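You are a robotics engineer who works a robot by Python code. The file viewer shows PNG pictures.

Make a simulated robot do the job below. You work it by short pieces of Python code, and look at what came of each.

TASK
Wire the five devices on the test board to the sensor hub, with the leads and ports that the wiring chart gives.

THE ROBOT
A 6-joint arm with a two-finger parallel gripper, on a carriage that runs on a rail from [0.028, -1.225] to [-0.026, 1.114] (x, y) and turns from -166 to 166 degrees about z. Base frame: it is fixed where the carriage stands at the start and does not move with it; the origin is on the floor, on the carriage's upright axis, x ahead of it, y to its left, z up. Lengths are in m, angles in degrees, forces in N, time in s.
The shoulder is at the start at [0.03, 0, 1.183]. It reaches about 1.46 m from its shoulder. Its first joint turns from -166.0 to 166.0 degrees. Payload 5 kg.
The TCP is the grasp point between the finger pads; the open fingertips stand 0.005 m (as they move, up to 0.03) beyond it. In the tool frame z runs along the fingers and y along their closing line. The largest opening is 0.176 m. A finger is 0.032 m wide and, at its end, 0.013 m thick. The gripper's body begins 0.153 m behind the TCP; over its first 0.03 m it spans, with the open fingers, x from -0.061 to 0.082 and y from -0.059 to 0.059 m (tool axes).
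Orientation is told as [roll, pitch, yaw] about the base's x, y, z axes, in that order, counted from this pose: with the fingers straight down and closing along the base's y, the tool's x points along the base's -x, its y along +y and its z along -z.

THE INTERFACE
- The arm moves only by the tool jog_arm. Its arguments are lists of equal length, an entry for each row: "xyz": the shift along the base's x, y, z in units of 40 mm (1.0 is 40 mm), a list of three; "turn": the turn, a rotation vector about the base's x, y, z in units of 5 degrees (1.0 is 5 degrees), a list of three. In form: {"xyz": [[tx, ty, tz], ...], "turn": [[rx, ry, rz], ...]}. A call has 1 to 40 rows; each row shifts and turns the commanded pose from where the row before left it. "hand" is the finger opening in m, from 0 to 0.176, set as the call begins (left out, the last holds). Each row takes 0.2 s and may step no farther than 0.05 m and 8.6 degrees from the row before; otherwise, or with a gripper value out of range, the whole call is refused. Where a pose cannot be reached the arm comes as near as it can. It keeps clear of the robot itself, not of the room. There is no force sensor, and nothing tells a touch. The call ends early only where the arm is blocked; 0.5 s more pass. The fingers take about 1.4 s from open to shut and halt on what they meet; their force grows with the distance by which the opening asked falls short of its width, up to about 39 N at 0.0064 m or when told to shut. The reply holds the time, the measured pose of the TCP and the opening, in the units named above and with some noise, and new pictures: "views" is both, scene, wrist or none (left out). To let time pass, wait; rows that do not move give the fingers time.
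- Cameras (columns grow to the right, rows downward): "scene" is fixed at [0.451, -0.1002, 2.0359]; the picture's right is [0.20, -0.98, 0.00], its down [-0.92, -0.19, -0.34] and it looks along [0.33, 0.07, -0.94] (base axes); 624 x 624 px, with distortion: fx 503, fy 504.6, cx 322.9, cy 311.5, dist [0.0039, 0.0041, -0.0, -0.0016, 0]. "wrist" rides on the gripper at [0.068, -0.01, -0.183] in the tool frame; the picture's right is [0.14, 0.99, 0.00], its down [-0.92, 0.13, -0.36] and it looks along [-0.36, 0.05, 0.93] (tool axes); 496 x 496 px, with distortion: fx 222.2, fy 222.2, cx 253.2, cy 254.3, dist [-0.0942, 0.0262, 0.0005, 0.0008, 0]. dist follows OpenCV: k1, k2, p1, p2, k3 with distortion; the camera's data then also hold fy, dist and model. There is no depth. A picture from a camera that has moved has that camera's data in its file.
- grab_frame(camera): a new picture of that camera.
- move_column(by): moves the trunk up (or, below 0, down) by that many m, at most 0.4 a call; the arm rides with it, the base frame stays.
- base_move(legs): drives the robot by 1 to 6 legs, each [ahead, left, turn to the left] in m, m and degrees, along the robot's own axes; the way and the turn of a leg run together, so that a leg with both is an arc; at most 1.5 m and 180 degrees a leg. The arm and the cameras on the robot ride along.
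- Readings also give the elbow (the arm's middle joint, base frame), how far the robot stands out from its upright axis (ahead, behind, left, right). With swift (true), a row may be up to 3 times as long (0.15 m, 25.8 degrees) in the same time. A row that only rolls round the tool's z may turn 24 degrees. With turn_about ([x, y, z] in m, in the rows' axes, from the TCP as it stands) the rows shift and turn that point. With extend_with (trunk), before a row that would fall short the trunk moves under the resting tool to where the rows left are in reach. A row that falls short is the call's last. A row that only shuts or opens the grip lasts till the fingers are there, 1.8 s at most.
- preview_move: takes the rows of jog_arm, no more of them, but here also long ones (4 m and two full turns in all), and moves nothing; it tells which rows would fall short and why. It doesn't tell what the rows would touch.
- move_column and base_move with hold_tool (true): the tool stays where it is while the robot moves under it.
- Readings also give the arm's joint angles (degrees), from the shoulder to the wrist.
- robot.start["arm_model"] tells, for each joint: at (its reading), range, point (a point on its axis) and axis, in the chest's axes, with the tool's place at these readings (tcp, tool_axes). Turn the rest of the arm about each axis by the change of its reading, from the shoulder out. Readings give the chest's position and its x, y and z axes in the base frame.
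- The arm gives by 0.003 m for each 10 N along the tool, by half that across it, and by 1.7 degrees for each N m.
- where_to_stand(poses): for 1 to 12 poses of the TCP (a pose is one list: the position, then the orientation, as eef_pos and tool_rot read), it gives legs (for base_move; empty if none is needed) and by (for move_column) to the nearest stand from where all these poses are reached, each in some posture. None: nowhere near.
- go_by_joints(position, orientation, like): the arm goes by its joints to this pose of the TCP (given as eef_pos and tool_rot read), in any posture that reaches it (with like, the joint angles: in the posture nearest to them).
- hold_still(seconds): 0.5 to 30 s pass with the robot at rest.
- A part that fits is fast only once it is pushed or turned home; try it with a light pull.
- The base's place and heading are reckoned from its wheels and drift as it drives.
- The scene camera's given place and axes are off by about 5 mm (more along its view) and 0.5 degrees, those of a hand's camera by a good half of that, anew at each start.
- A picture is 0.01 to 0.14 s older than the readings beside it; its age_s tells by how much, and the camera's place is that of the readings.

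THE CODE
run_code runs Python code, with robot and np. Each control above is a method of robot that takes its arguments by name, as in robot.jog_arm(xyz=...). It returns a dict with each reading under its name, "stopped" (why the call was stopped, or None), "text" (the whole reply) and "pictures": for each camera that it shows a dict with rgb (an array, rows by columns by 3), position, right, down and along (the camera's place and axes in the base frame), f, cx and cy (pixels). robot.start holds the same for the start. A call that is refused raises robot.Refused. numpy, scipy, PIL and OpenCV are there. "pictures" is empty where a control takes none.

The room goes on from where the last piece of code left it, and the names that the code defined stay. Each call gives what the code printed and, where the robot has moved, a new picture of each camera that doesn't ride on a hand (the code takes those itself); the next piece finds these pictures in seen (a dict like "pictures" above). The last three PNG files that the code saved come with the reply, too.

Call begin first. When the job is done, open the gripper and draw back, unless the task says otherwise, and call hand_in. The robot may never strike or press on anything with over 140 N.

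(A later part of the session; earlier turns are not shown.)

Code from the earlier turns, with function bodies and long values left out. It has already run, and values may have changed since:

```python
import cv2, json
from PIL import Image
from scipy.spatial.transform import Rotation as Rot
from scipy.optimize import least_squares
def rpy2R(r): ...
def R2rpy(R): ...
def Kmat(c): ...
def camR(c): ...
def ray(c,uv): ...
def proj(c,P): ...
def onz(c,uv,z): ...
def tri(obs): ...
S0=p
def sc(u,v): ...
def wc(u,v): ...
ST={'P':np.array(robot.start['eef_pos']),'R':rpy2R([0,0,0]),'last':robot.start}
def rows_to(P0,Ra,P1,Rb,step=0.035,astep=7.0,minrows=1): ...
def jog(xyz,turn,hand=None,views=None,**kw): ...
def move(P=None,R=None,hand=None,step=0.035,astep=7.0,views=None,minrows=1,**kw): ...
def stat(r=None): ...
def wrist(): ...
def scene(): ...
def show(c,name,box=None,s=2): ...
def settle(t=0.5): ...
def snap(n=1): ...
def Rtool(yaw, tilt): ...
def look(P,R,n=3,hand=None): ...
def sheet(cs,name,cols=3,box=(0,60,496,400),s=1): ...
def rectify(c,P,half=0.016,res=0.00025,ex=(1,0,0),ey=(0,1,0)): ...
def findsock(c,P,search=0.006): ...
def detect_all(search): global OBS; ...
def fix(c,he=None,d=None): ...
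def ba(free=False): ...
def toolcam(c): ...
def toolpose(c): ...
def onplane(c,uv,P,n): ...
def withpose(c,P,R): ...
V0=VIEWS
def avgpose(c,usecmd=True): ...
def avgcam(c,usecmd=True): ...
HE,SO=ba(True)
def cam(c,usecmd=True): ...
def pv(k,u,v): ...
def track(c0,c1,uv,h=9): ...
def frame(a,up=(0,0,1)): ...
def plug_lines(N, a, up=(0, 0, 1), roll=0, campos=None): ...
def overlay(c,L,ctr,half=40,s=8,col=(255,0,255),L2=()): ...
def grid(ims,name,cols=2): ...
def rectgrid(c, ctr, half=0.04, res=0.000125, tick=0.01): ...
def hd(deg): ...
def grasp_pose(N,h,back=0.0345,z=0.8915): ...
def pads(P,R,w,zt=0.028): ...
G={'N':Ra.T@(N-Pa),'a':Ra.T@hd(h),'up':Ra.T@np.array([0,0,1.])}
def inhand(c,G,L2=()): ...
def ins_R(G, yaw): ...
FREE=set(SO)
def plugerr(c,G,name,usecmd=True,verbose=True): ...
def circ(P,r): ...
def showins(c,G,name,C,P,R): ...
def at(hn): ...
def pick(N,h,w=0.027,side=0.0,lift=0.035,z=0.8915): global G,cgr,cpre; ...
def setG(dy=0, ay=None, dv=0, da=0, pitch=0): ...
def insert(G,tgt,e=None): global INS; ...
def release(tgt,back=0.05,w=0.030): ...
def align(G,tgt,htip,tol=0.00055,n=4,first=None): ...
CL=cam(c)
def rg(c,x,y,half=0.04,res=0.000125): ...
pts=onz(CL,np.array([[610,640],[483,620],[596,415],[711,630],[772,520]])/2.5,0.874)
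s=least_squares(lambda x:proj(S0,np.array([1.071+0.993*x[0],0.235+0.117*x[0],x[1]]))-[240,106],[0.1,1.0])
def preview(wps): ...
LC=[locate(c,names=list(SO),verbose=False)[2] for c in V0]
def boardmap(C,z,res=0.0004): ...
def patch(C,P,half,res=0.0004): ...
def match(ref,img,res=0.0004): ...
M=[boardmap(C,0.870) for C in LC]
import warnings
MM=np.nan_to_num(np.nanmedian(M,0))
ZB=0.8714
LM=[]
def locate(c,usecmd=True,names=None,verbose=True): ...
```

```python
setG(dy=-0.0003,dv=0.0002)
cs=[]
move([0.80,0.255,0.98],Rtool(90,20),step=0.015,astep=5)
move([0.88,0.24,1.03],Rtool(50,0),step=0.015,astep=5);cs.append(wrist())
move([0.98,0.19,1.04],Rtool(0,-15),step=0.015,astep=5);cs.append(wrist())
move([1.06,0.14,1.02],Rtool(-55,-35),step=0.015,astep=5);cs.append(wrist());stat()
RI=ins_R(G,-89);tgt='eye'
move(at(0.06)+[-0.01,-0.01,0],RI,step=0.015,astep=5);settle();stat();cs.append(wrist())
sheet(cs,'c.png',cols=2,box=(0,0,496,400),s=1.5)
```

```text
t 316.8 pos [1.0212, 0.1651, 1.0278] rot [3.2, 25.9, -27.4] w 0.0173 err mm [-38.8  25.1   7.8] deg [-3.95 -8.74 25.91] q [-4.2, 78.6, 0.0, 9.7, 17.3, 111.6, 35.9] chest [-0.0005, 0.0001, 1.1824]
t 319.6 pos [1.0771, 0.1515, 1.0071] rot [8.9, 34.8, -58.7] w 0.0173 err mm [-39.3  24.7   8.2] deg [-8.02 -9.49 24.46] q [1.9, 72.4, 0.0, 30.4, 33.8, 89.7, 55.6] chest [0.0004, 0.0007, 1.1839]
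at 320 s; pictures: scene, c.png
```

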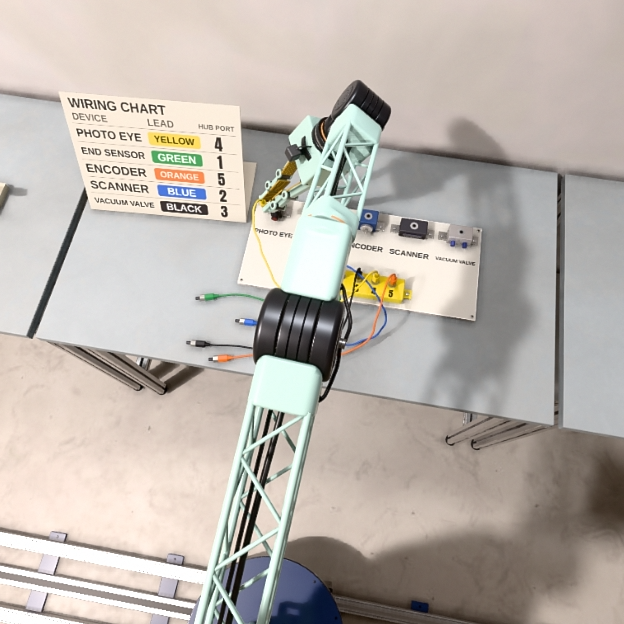

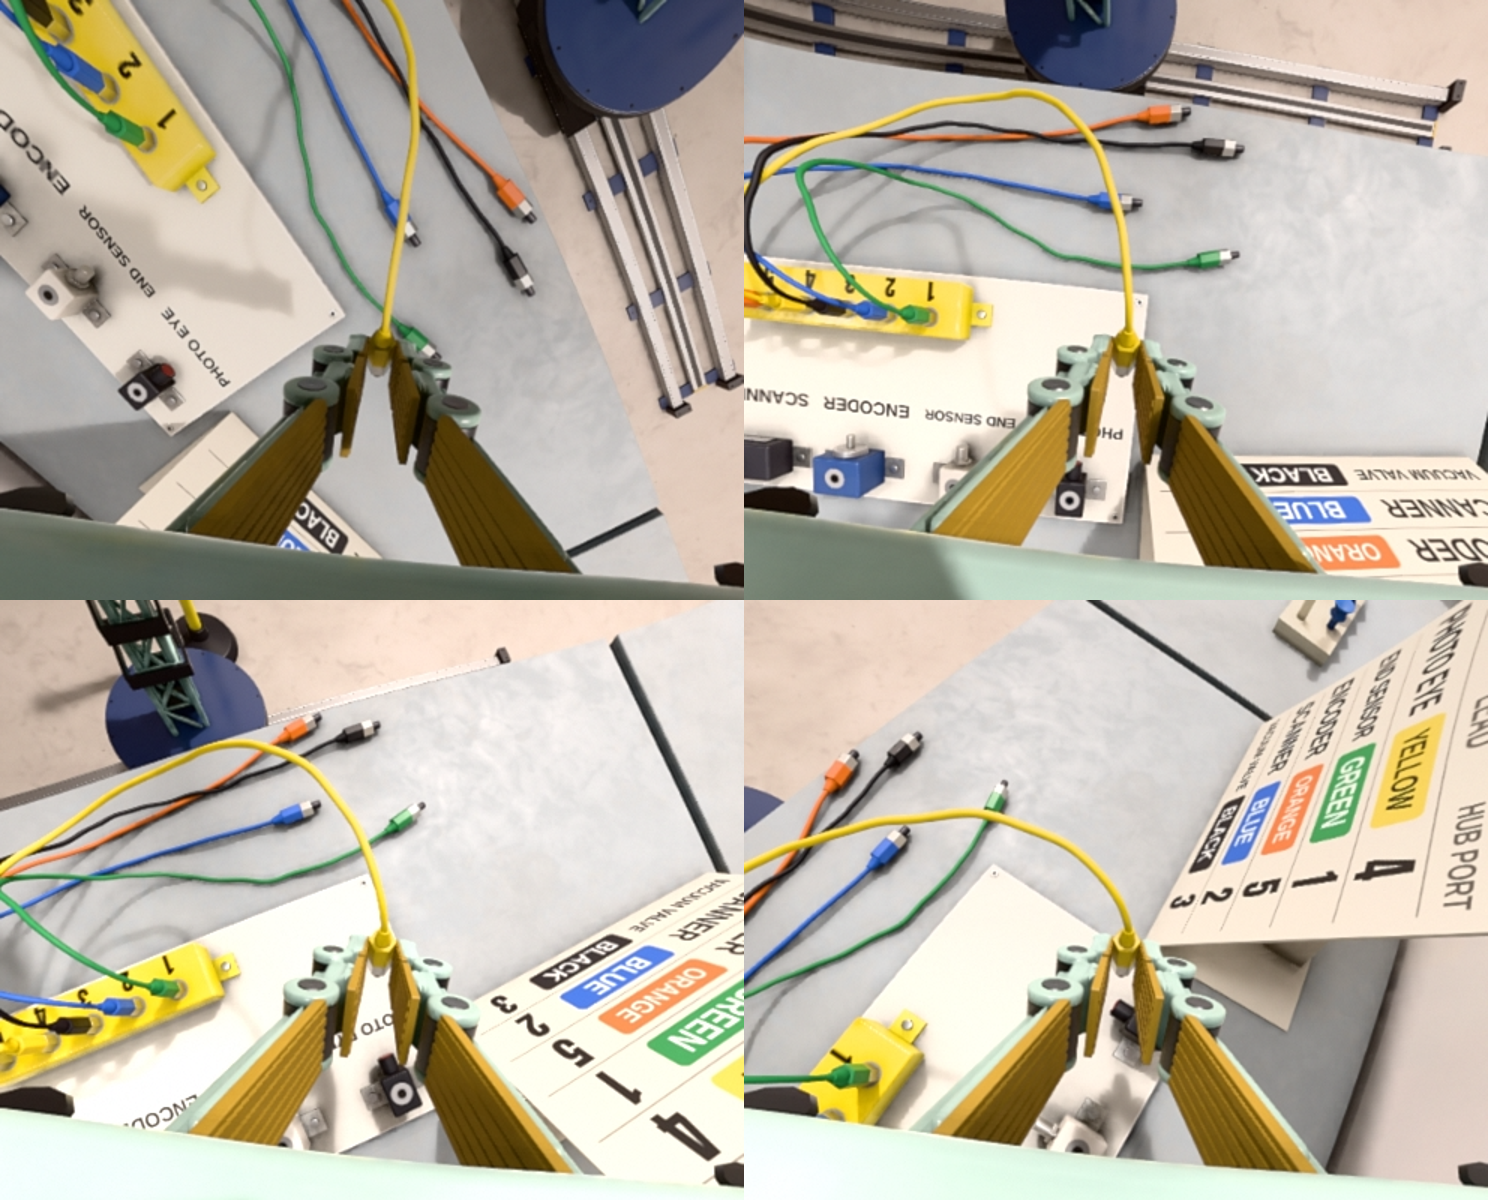

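```python
def resync():
    r=settle();c=wrist()
    ST['P']=(np.array(r['eef_pos'])+toolpose(c)[0])/2;ST['R']=Rot.from_matrix([rpy2R(r['tool_rot']),toolpose(c)[1]]).mean().as_matrix()
_jog=jog
def jog(xyz,turn,hand=None,views=None,**kw):
    r=_jog(xyz,turn,hand,views,**kw)
    e=np.linalg.norm(np.array(r['eef_pos'])-ST['P']);er=np.linalg.norm(Rot.from_matrix(rpy2R(r['tool_rot'])@ST['R'].T).as_rotvec(degrees=True))
    if e>0.013 or er>3.5 or 'short' in r['text']:
        print(r['text']);resync();raise RuntimeError('off plan %.4f %.1f'%(e,er))
    return r
resync();stat()
preview([(at(0.06)+[-0.01,-0.01,0],RI),(at(-0.01),RI)])
for n in ['end','enc','scan','valve']:
    print(n);preview([(at(0.06),RI),(SO[n]+[0,0,0.06]-RI@G['N'],RI),(SO[n]+[0,0,-0.01]-RI@G['N'],RI)])
```

```text
t 320.1 pos [1.0771, 0.1515, 1.007] rot [8.9, 34.8, -58.7] w 0.0173 err mm [0.3 0.2 0.2] deg [-0.01  0.02  0.02] q [1.9, 72.4, 0.0, 30.4, 33.8, 89.7, 55.6] chest [0.0004, 0.0007, 1.1839]
every row is in reach
end
would fall short: row 3, 4 (row 3: the arm is stretched; short by 0.008 m and 0.0 degrees; no clear posture reaches the last pose from here; it does with the tool turned by [0.0, -11.0, -11.0] degrees about the base axes; with extend_with the robot looks for a place from which the rows are in reach)
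enc
would fall short: row 3, 4, 5 (row 3: the arm is stretched; short by 0.009 m and 0.0 degrees; no clear posture reaches the last pose from here; it does with the tool turned by [0.0, -21.0, -21.0] degrees about the base axes; with extend_with the robot looks for a place from which the rows are in reach)
scan
would fall short: row 3, 4, 5, 6 (row 3: the arm is stretched; short by 0.006 m and 0.0 degrees; no clear posture reaches the last pose from here; it does with the tool turned by [0.0, -21.0, -21.0] degrees about the base axes; with extend_with the robot looks for a place from which the rows are in reach)
valve
would fall short: row 3, 4, 5, 6, 7 (row 3: the arm is stretched; short by 0.008 m and 0.0 degrees; no clear posture reaches the last pose from here; with extend_with the robot looks for a place from which the rows are in reach)
at 320 s; pictures: scene
```

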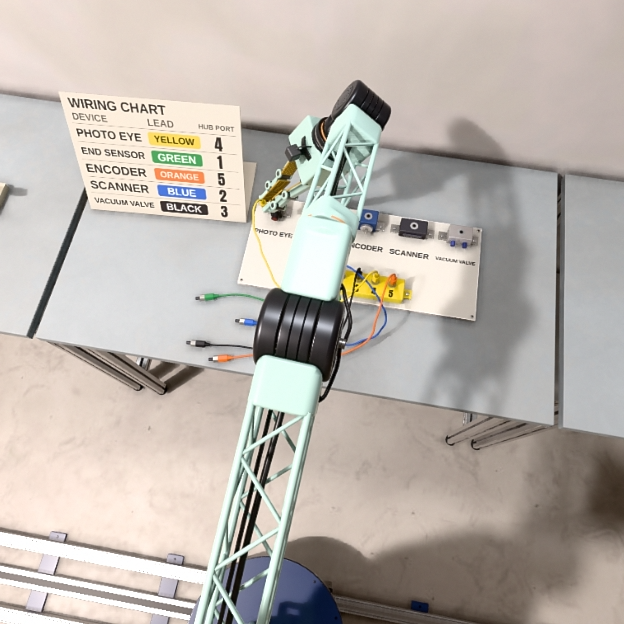

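```python
RI=ins_R(G,-110)
preview([(at(0.06)+[-0.01,-0.01,0],RI),(at(-0.01),RI)])
move(at(0.06)+[-0.01,-0.01,0],RI,step=0.012,astep=4)
move(at(0.035),RI,step=0.01);settle();stat();c=snap(3)
e,aw,C,P,R=plugerr(c,G,tgt)
grid(showins(c,G,tgt,C,P,R),'b.png');show(c,'c.png',(0,0,496,400),2)
```

```text
every row is in reach
t 324.5 pos [1.1179, 0.1401, 0.9741] rot [-0.1, 45.0, -109.9] w 0.0173 err mm [0.2 1.7 0.2] deg [-0.06  0.1   0.17] q [4.7, 62.9, 0.0, 61.7, 55.0, 56.5, 72.6] chest [0.0004, 0.0007, 1.1839]
 loc [('eye', [-0.02, 0.06]), ('end', [0.04, -0.09]), (5, [-0.11, 0.12])] d [-0.5  -0.12 -0.36] [-0.04  0.05  0.12]
 tip-socket mm [-1.09  0.68 23.24] nut [-1.07  0.7  34.74] lean deg [-0.1  -0.09] w 0.0173
at 324 s; pictures: scene, b.png, c.png
```

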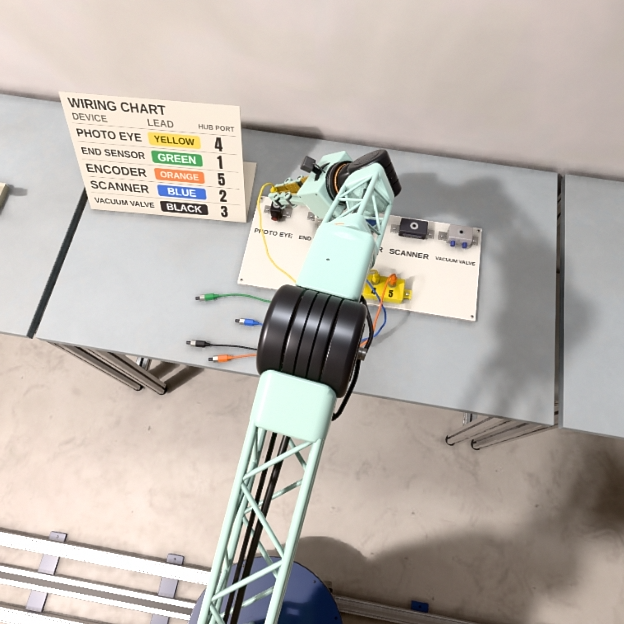

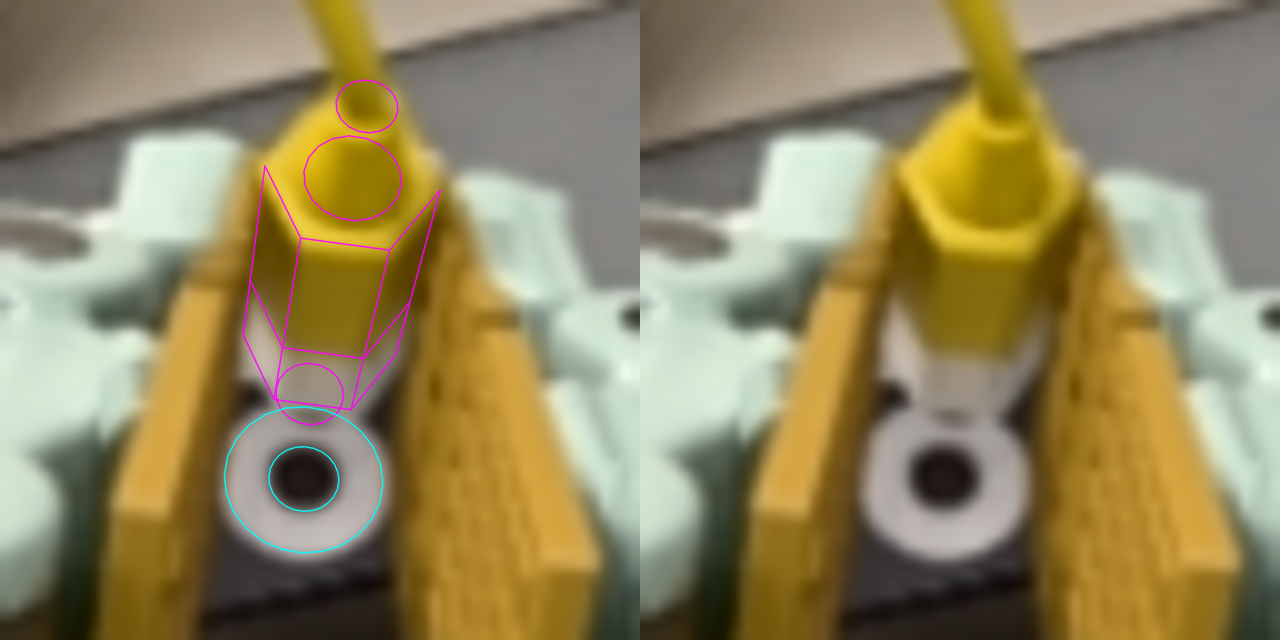

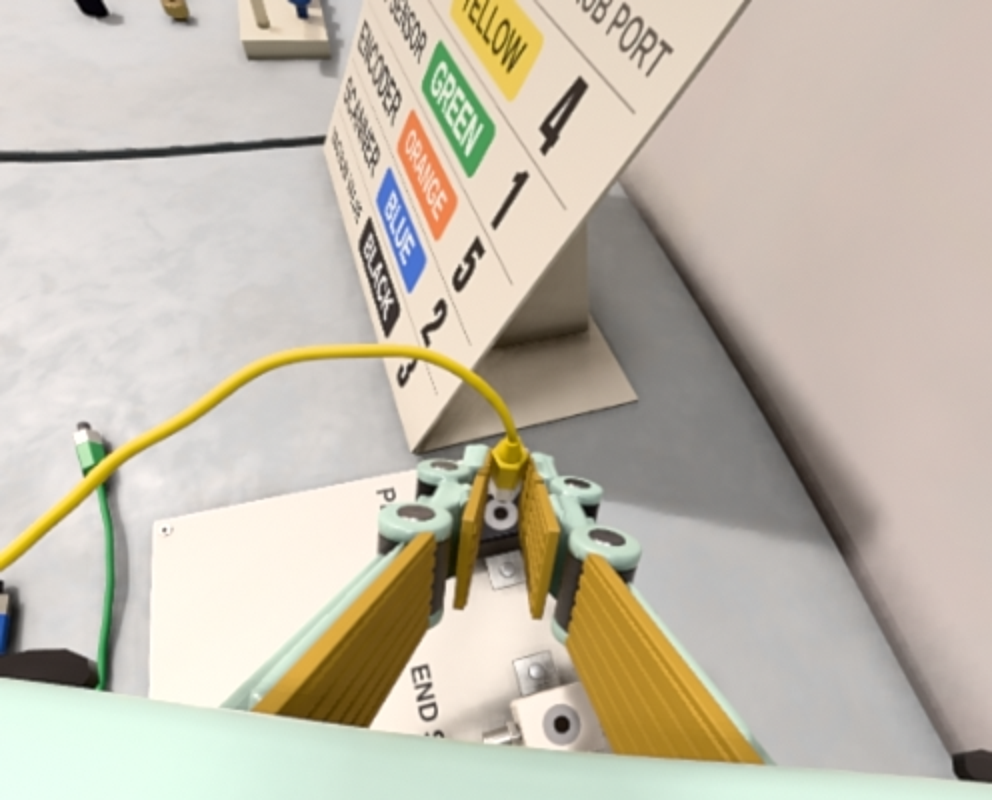

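```python
ok=insert(G,tgt,e);print(ok)
if ok: release(tgt)
```

```text
n 2 tip-socket mm [ 0.16 -0.1  16.34] nut [ 0.18 -0.09 27.84] lean deg [-0.09 -0.07] w 0.0173
 n 2 tip-socket mm [0.43 0.17 2.56] nut [ 0.44  0.18 14.06] lean deg [-0.04 -0.07] w 0.0173
cmd tip -1.0 n 2 tip-socket mm [-0.24  0.75 -0.93] nut [-0.19  0.75 10.57] lean deg [-0.23  0.04] w 0.0173
cmd tip -3.5 n 2 tip-socket mm [-0.32  0.7  -1.76] nut [-0.31  0.66  9.74] lean deg [-0.06  0.19] w 0.0173
cmd tip -6.0 n 2 tip-socket mm [-0.28  0.73 -4.  ] nut [-0.26  0.68  7.5 ] lean deg [-0.08  0.25] w 0.0173
cmd tip -9.0 n 2 tip-socket mm [-0.34  0.76 -5.39] nut [-0.33  0.71  6.11] lean deg [-0.06  0.24] w 0.0173
cmd tip -12.0 n 2 tip-socket mm [-0.27  0.7  -6.53] nut [-0.28  0.6   4.97] lean deg [0.03 0.52] w 0.0173
cmd tip -14.0 n 2 tip-socket mm [-0.24  0.73 -9.48] nut [-0.25  0.64  2.02] lean deg [0.01 0.43] w 0.0173
cmd tip -15.5 n 2 tip-socket mm [ -0.33   0.7  -10.6 ] nut [-0.34  0.62  0.9 ] lean deg [0.03 0.41] w 0.0173
pull  cmd -8.6 n 2 tip-socket mm [ -0.29   0.67 -10.64] nut [-0.26  0.71  0.86] lean deg [-0.17 -0.22] w 0.0173
True
 n 3
at 340 s; pictures: scene, a.png, b.png, c.png
```

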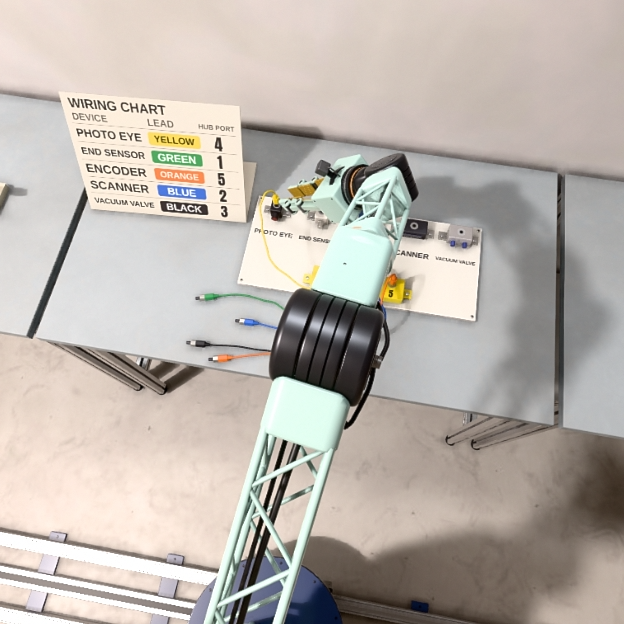

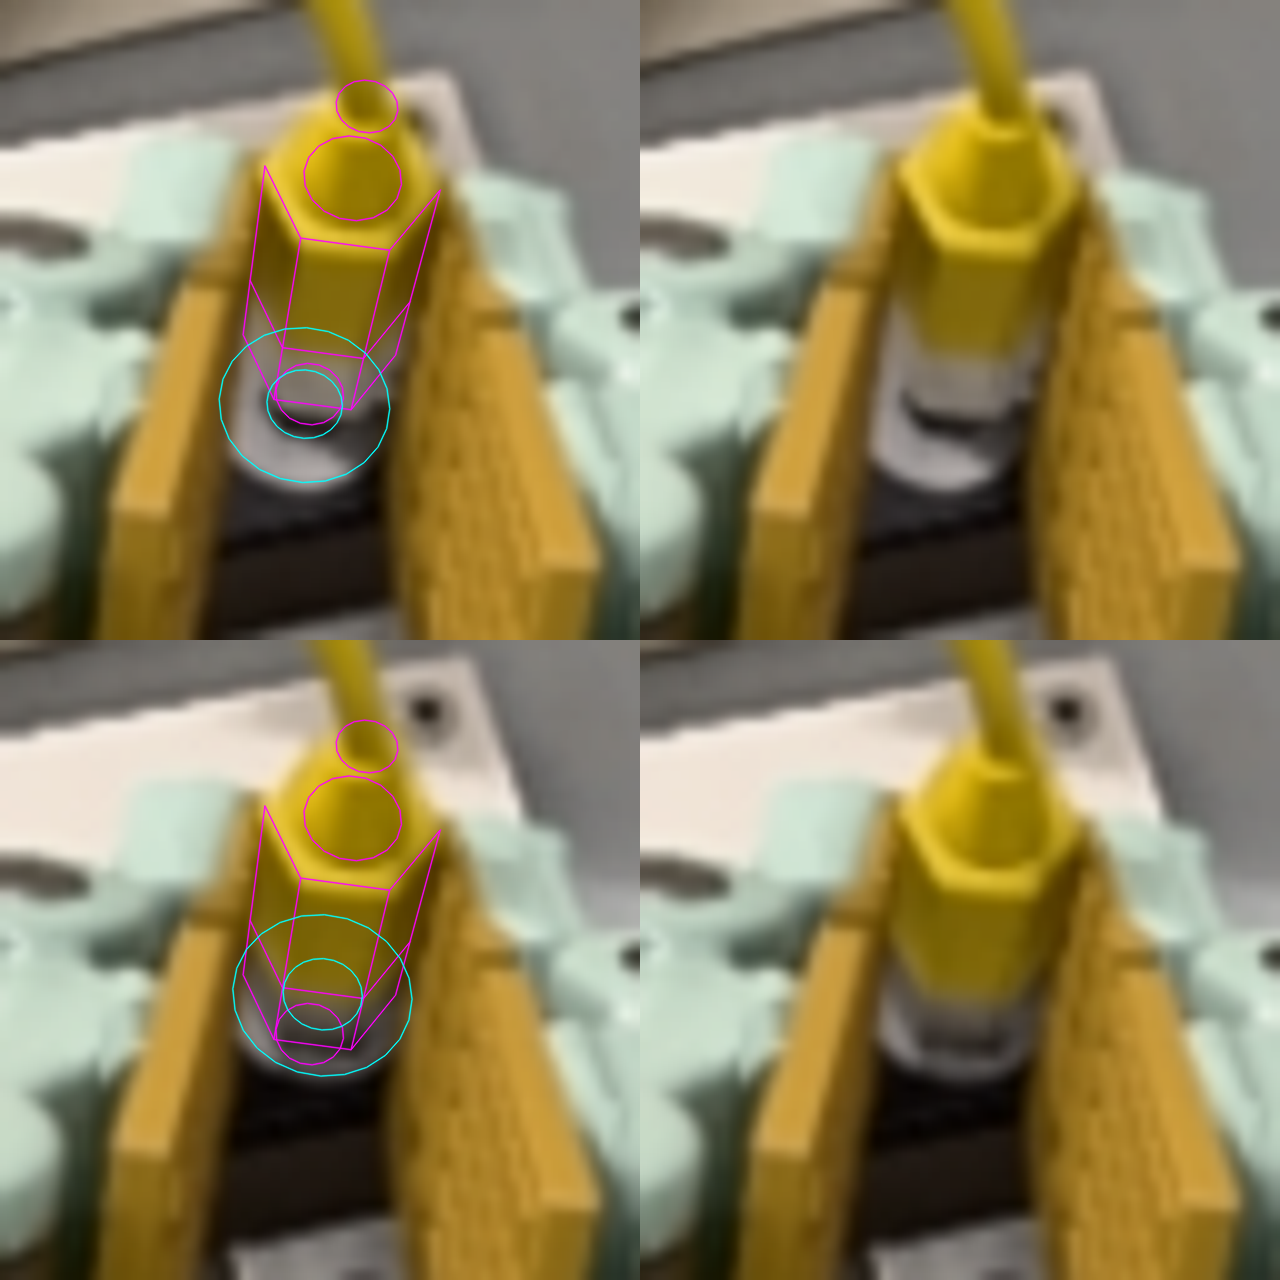

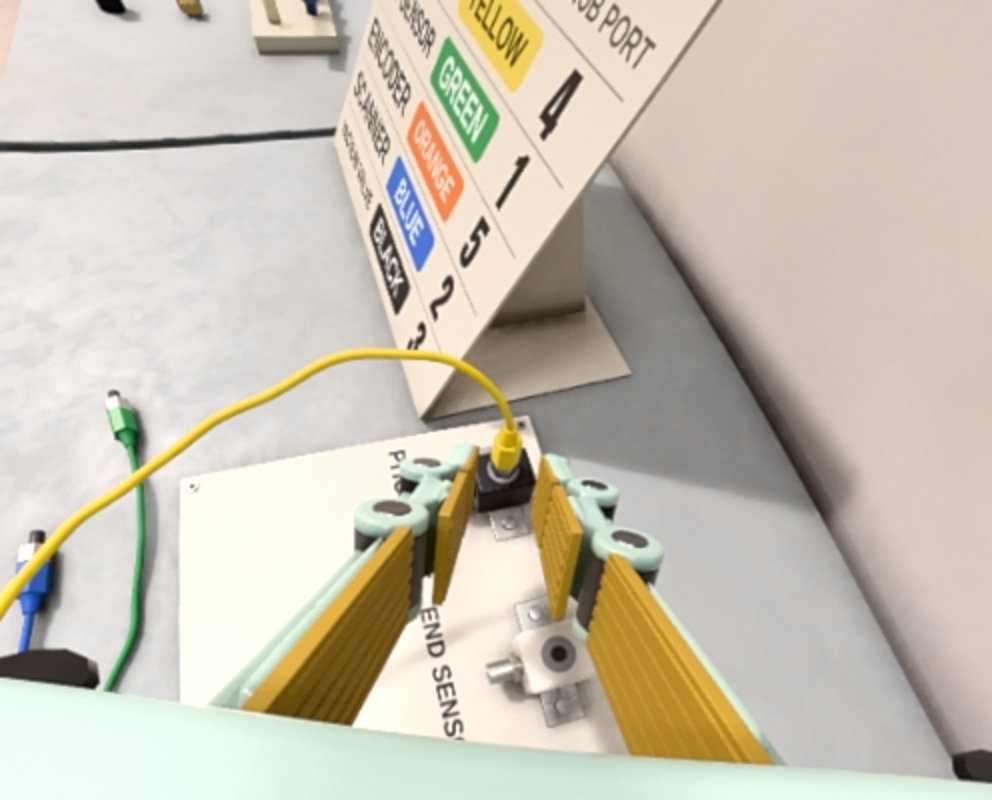

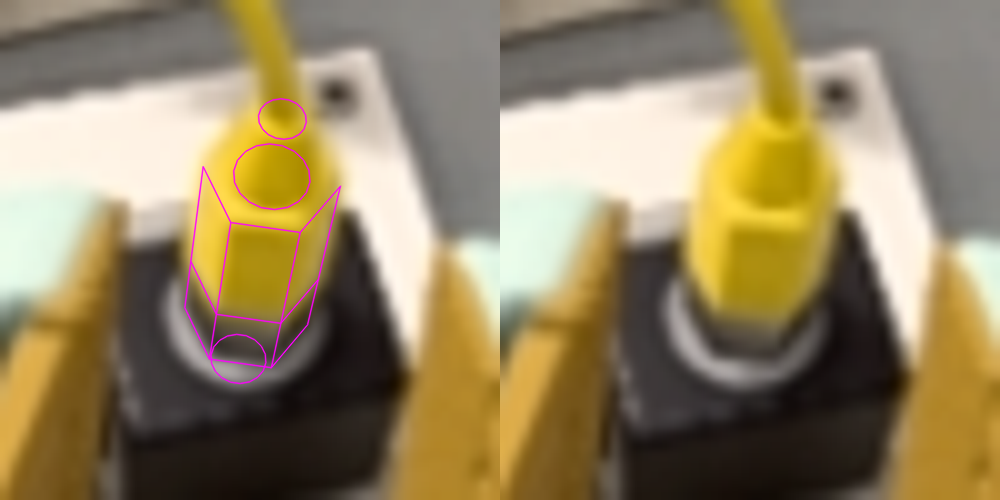

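```python
def insert(G,tgt,e=None):
    global INS
    e,c,C,P,R=align(G,tgt,0.016,first=e)
    FREE.discard(tgt)
    e,c,C,P,R=align(G,tgt,0.003,first=e,tol=0.0007,n=3)
    ims=showins(c,G,tgt,C,P,R)
    P0=ST['P'].copy();z0=e[2];ok=False;prev=1
    for zc in [-0.001,-0.0035,-0.006,-0.009,-0.012,-0.014,-0.0155,-0.017,-0.0185,-0.020]:
        move(P0+[0,0,zc-z0]);settle();c=snap(2);print('cmd tip',round(zc*1000,1),end='');e,aw,C,P,R=plugerr(c,G,tgt,False,False)
        lag=e[2]-zc
        if e[2]>-0.003 and lag>0.0030: print('not entering');move(P0);break
        if e[2]<-0.0098 and lag>0.0045 and prev-e[2]<0.0004: ok=True;break
        if lag>0.0085: break
        prev=e[2]
    INS=dict(P0=P0,z0=z0,zs=e[2],ok=ok)
    if ok:
        move(P0+[0,0,e[2]+0.002-z0],step=0.004);settle();c=snap(2);print('pull  cmd',round(INS['zs']*1000+2,1),end='');e,aw,C,P,R=plugerr(c,G,tgt,False,False)
        move(P0+[0,0,INS['zs']-0.001-z0],step=0.004)
    grid(ims+showins(c,G,tgt,C,P,R),'a.png');return ok
move(ST['P']+[-0.02,-0.03,0.11],step=0.02)
move([0.98,0.08,1.11],Rtool(-70,-10))
c=look([0.90,0.08,1.11],Rtool(0,0),hand=0.12);show(c,'b.png',(0,0,496,400),2.5)
move([0.84,0.24,1.09],Rtool(90,-10))
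c=look([0.81,0.26,0.98],Rtool(90,-20),hand=0.15);CL=cam(c)
show(c,'c.png',(0,0,496,400),2)
grid([rg(CL,0.85,0.28),rg(CL,0.81,0.16)],'a.png')
```

```text
t 347.4 pos [0.8991, 0.0806, 1.1093] rot [-0.1, 0.1, 0.3] w 0.1205 err mm [-0.9  0.6 -0.7] deg [-0.1  0.1  0.3] q [-5.3, 39.9, 0.0, 82.1, -0.2, 58.0, 5.3] chest [0.0005, -0.0005, 1.184]
t 352.3 pos [0.8104, 0.2615, 0.9819] rot [-0.3, 19.6, 89.8] w 0.1506 err mm [0.4 1.5 1.9] deg [ 0.4  -0.28 -0.1 ] q [-25.6, 46.5, 0.0, 88.9, -21.8, 55.2, -50.1] chest [0.0005, -0.0005, 1.184]
at 352 s; pictures: scene, b.png, c.png, a.png
```

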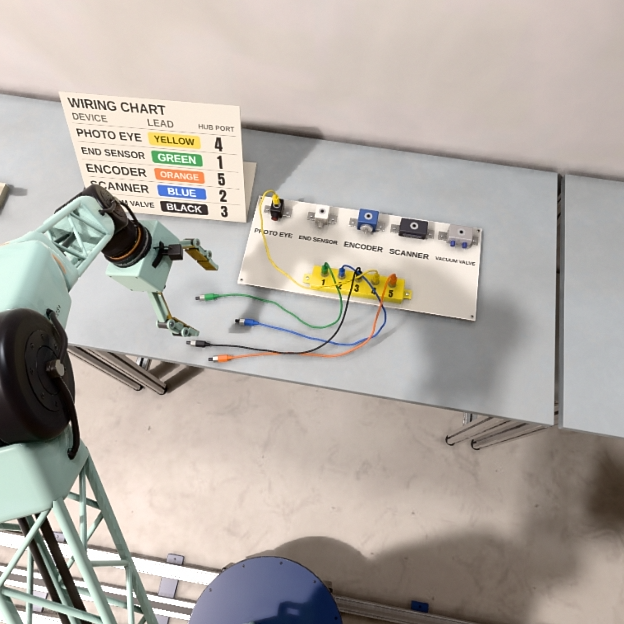

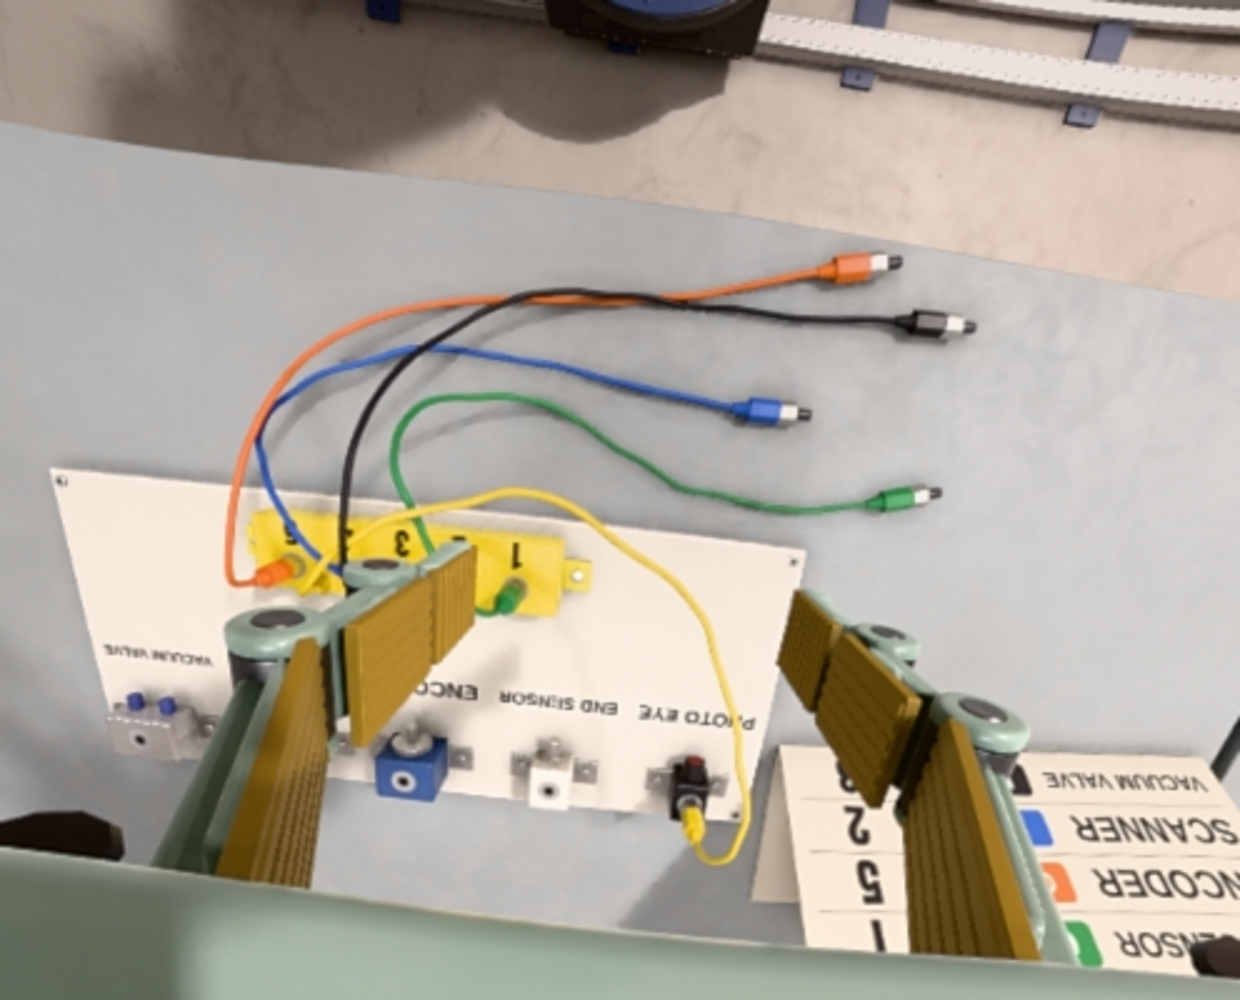

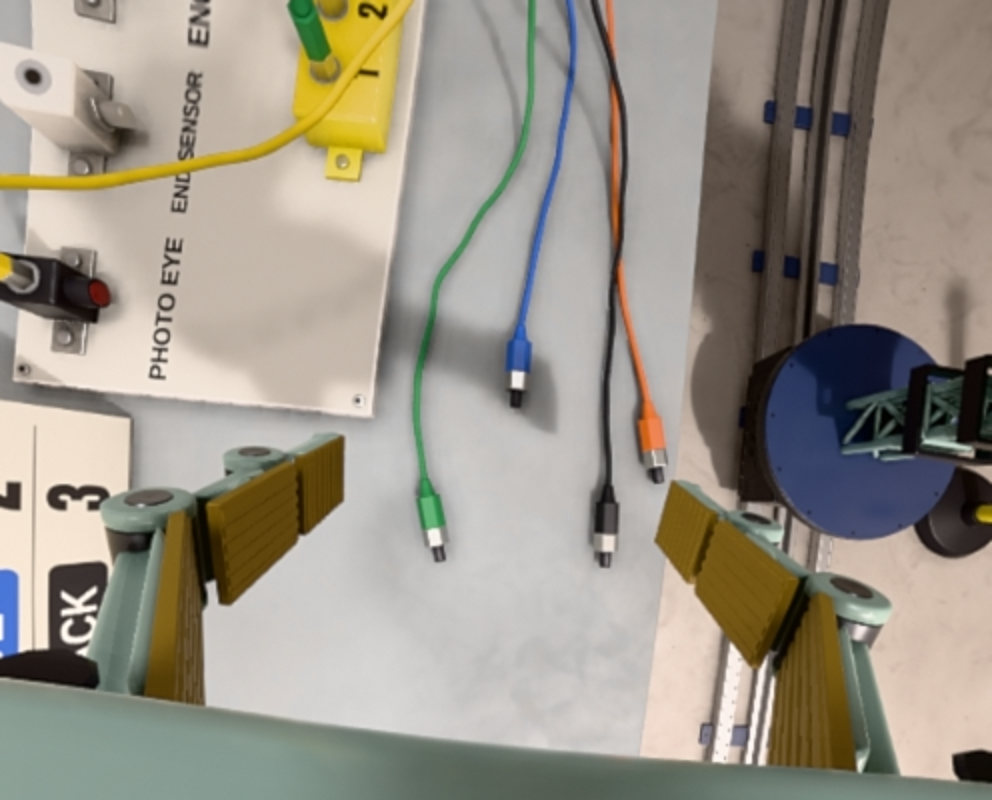

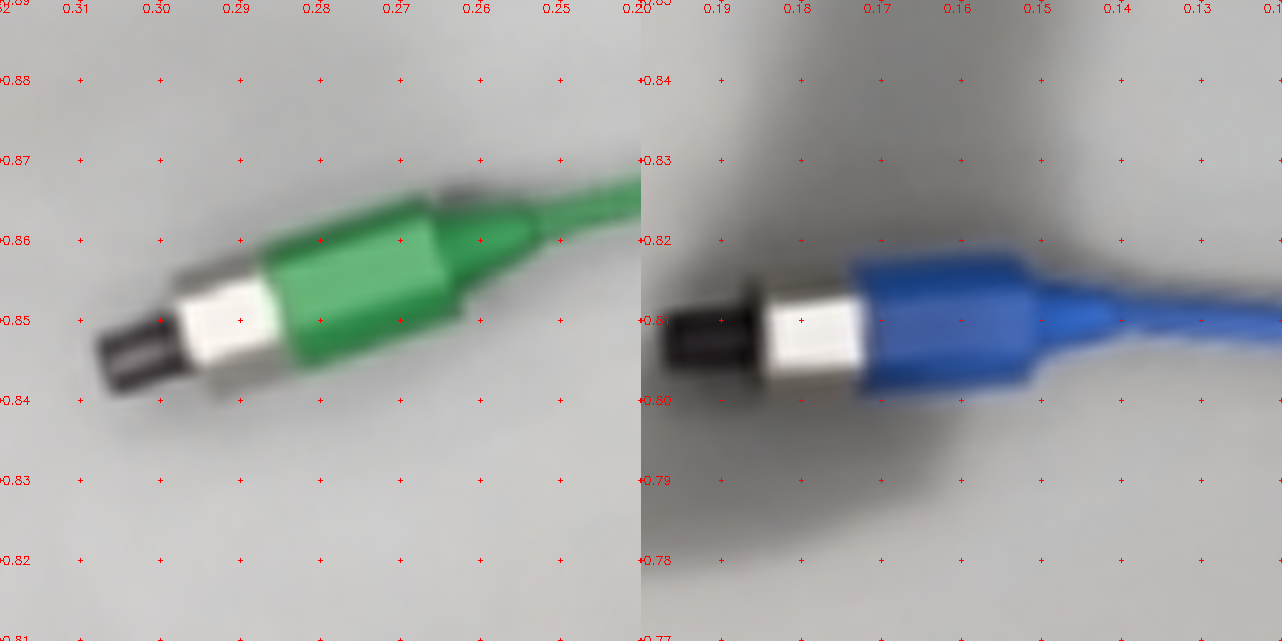

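```python
move([0.85,0.27,0.98],Rtool(107,20))
c=pick([0.8483,0.2967],107.6);show(c,'c.png',(0,0,496,400),2)
```

```text
t 358.8 pos [0.8585, 0.2643, 0.891] rot [-0.1, -45.3, 107.7] w 0.0267 err mm [ 0.1  1.2 -0.5] deg [0.31 0.02 0.03] q [-2.5, 59.5, 0.0, 83.5, 50.2, 63.2, -139.5] chest [-0.0001, 0.0013, 1.1844]
t 361.3 pos [0.8585, 0.2642, 0.8908] rot [-0.1, -45.3, 107.7] w 0.0173 err mm [ 0.1  1.1 -0.7] deg [0.31 0.02 0.03] q [-2.5, 59.6, 0.0, 83.5, 50.2, 63.3, -139.5] chest [-0.0, 0.0013, 1.1844]
{'N': array([-0.007 , -0.0002,  0.041 ]), 'a': array([-0.7043, -0.0008,  0.7099]), 'up': array([-0.7099, -0.0001, -0.7043])}
w 0.0173
at 363 s; pictures: scene, a.png, c.png
```

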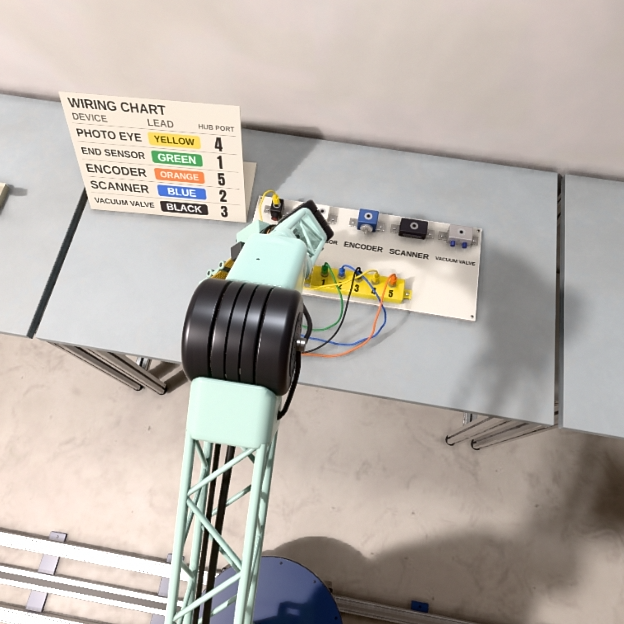

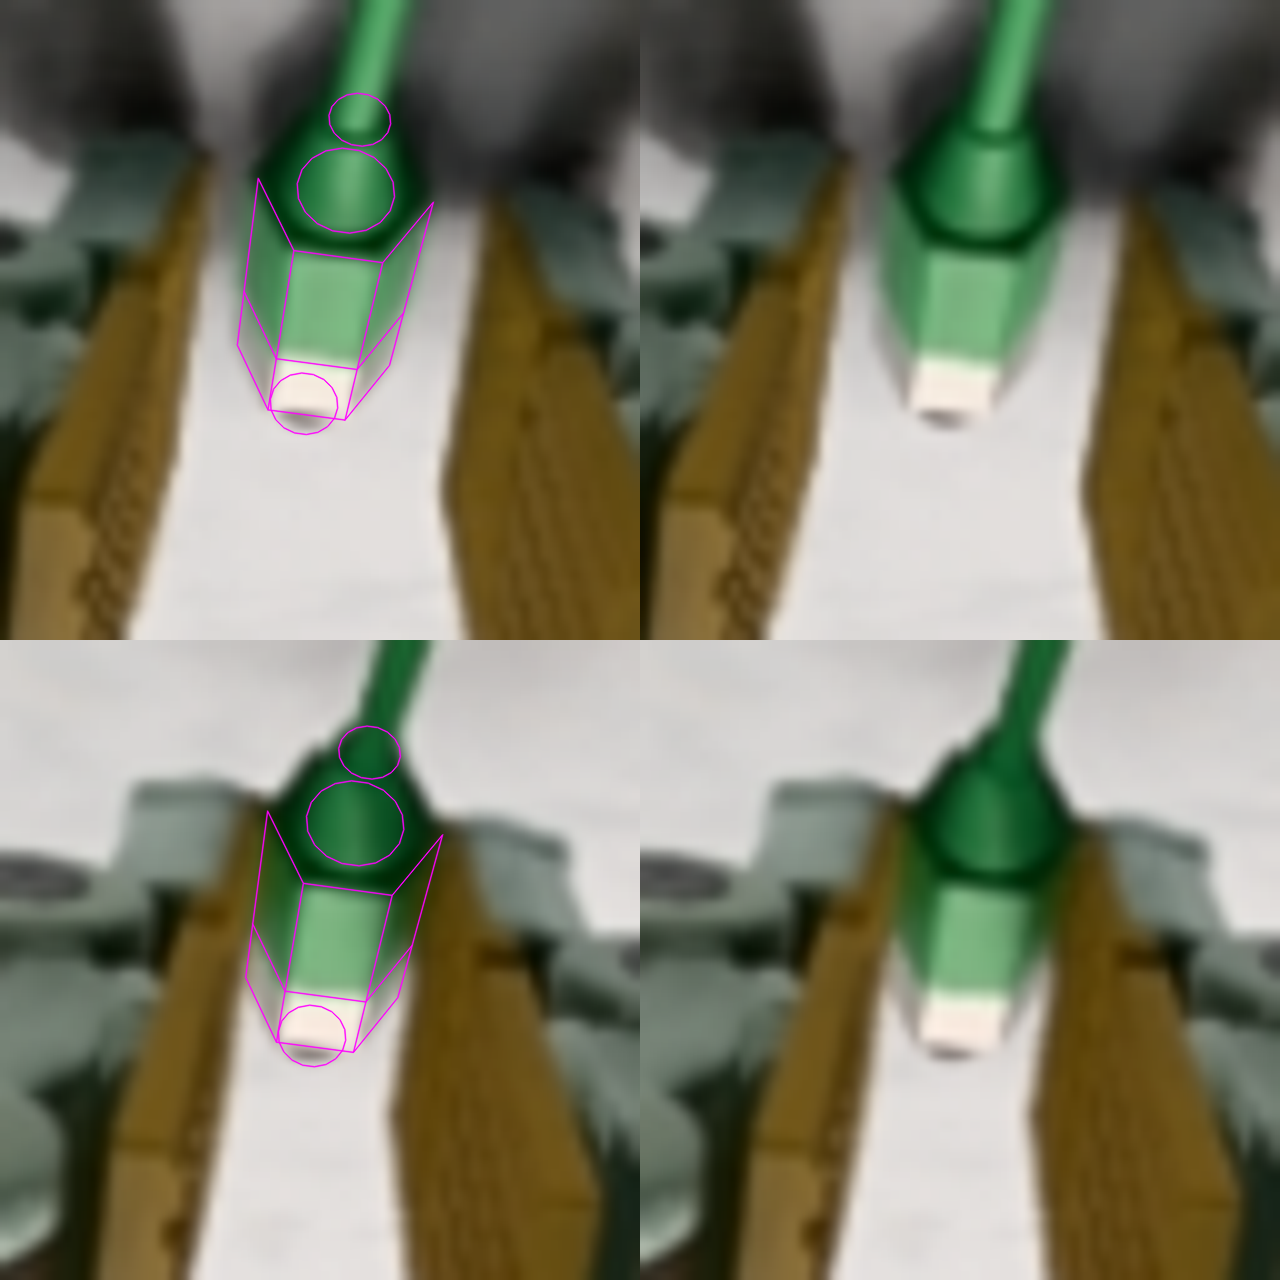

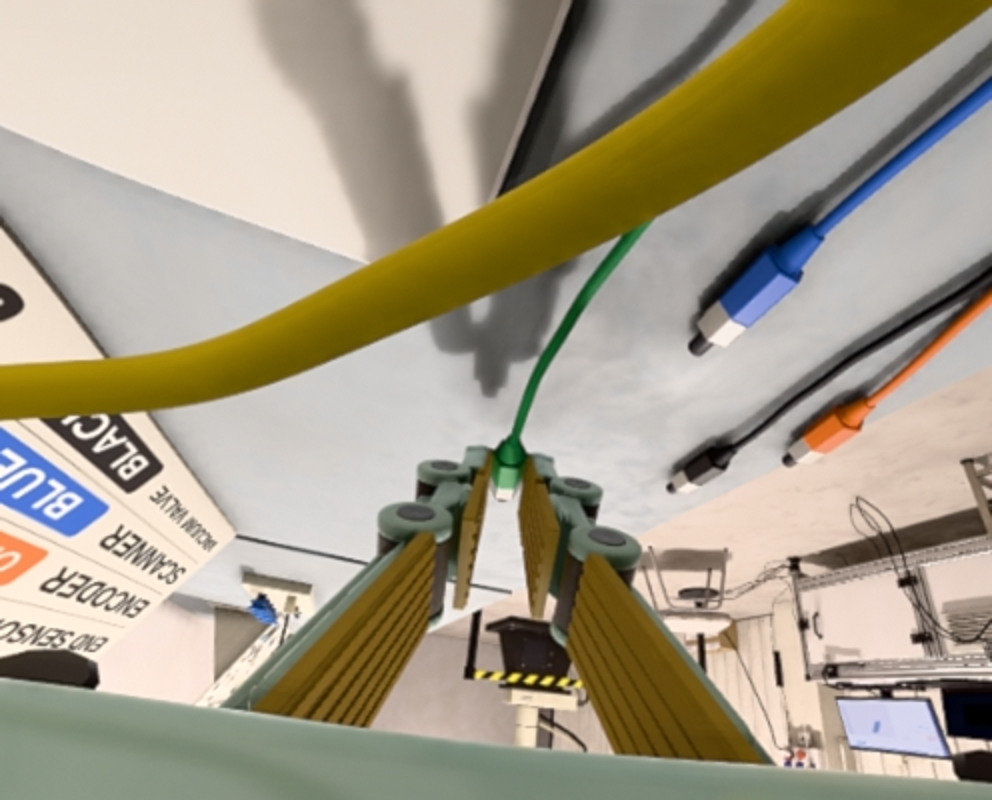

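```python
setG(dy=-0.0003,dv=-0.0003)
RI=ins_R(G,-115);tgt='end'
def follow(wps,step=0.015,astep=5,name='c.png'):
    X=[];T=[];P,R=ST['P'],ST['R']
    for P1,R1 in wps:
        x,t=rows_to(P,R,np.array(P1),R1,0.05,15);X+=x;T+=t;P,R=np.array(P1),R1
    r=robot.preview_move(xyz=X[:40],turn=T[:40]);print(len(X),r['text'])
    if 'every row' not in r['text']: raise RuntimeError('reach')
    cs=[]
    for P1,R1 in wps: move(P1,R1,step=step,astep=astep);cs.append(wrist())
    sheet(cs[-6:],name,cols=3 if len(cs)>4 else 2,box=(0,0,496,400),s=1.0 if len(cs)>4 else 1.5)
follow([([0.85,0.27,1.0],Rtool(100,15)),([0.90,0.22,1.07],Rtool(50,0)),([0.97,0.15,1.08],Rtool(-10,-8)),([1.03,0.07,1.07],Rtool(-85,-20)),(at(0.09)+[-0.02,-0.02,0],RI),(at(0.035),RI)])
settle();stat();c=snap(3)
e,aw,C,P,R=plugerr(c,G,tgt)
grid(showins(c,G,tgt,C,P,R),'b.png')
```

```text
23 every row is in reach
t 378.5 pos [1.1183, 0.0199, 0.9762] rot [-0.3, 44.3, -115.1] w 0.0173 err mm [-0.2  0.6  1.7] deg [-0.34  0.39  0.11] q [10.9, 62.5, 0.0, 62.2, 54.0, 57.0, 72.4] chest [-0.0, 0.0013, 1.1844]
 loc [('enc', [-0.03, -0.05]), ('end', [0.13, -0.05]), (0, [-0.03, 0.04]), (1, [-0.01, 0.03]), (2, [0.01, 0.04]), (3, [-0.01, 0.0]), (4, [-0.06, 0.14]), (10, [-0.12, 0.05])] d [-0.57  0.47 -0.64] [-0.07  0.04  0.06]
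 tip-socket mm [-1.44  1.02 23.55] nut [-1.38  1.08 35.05] lean deg [-0.27 -0.28] w 0.0173
at 379 s; pictures: scene, c.png, b.png
```

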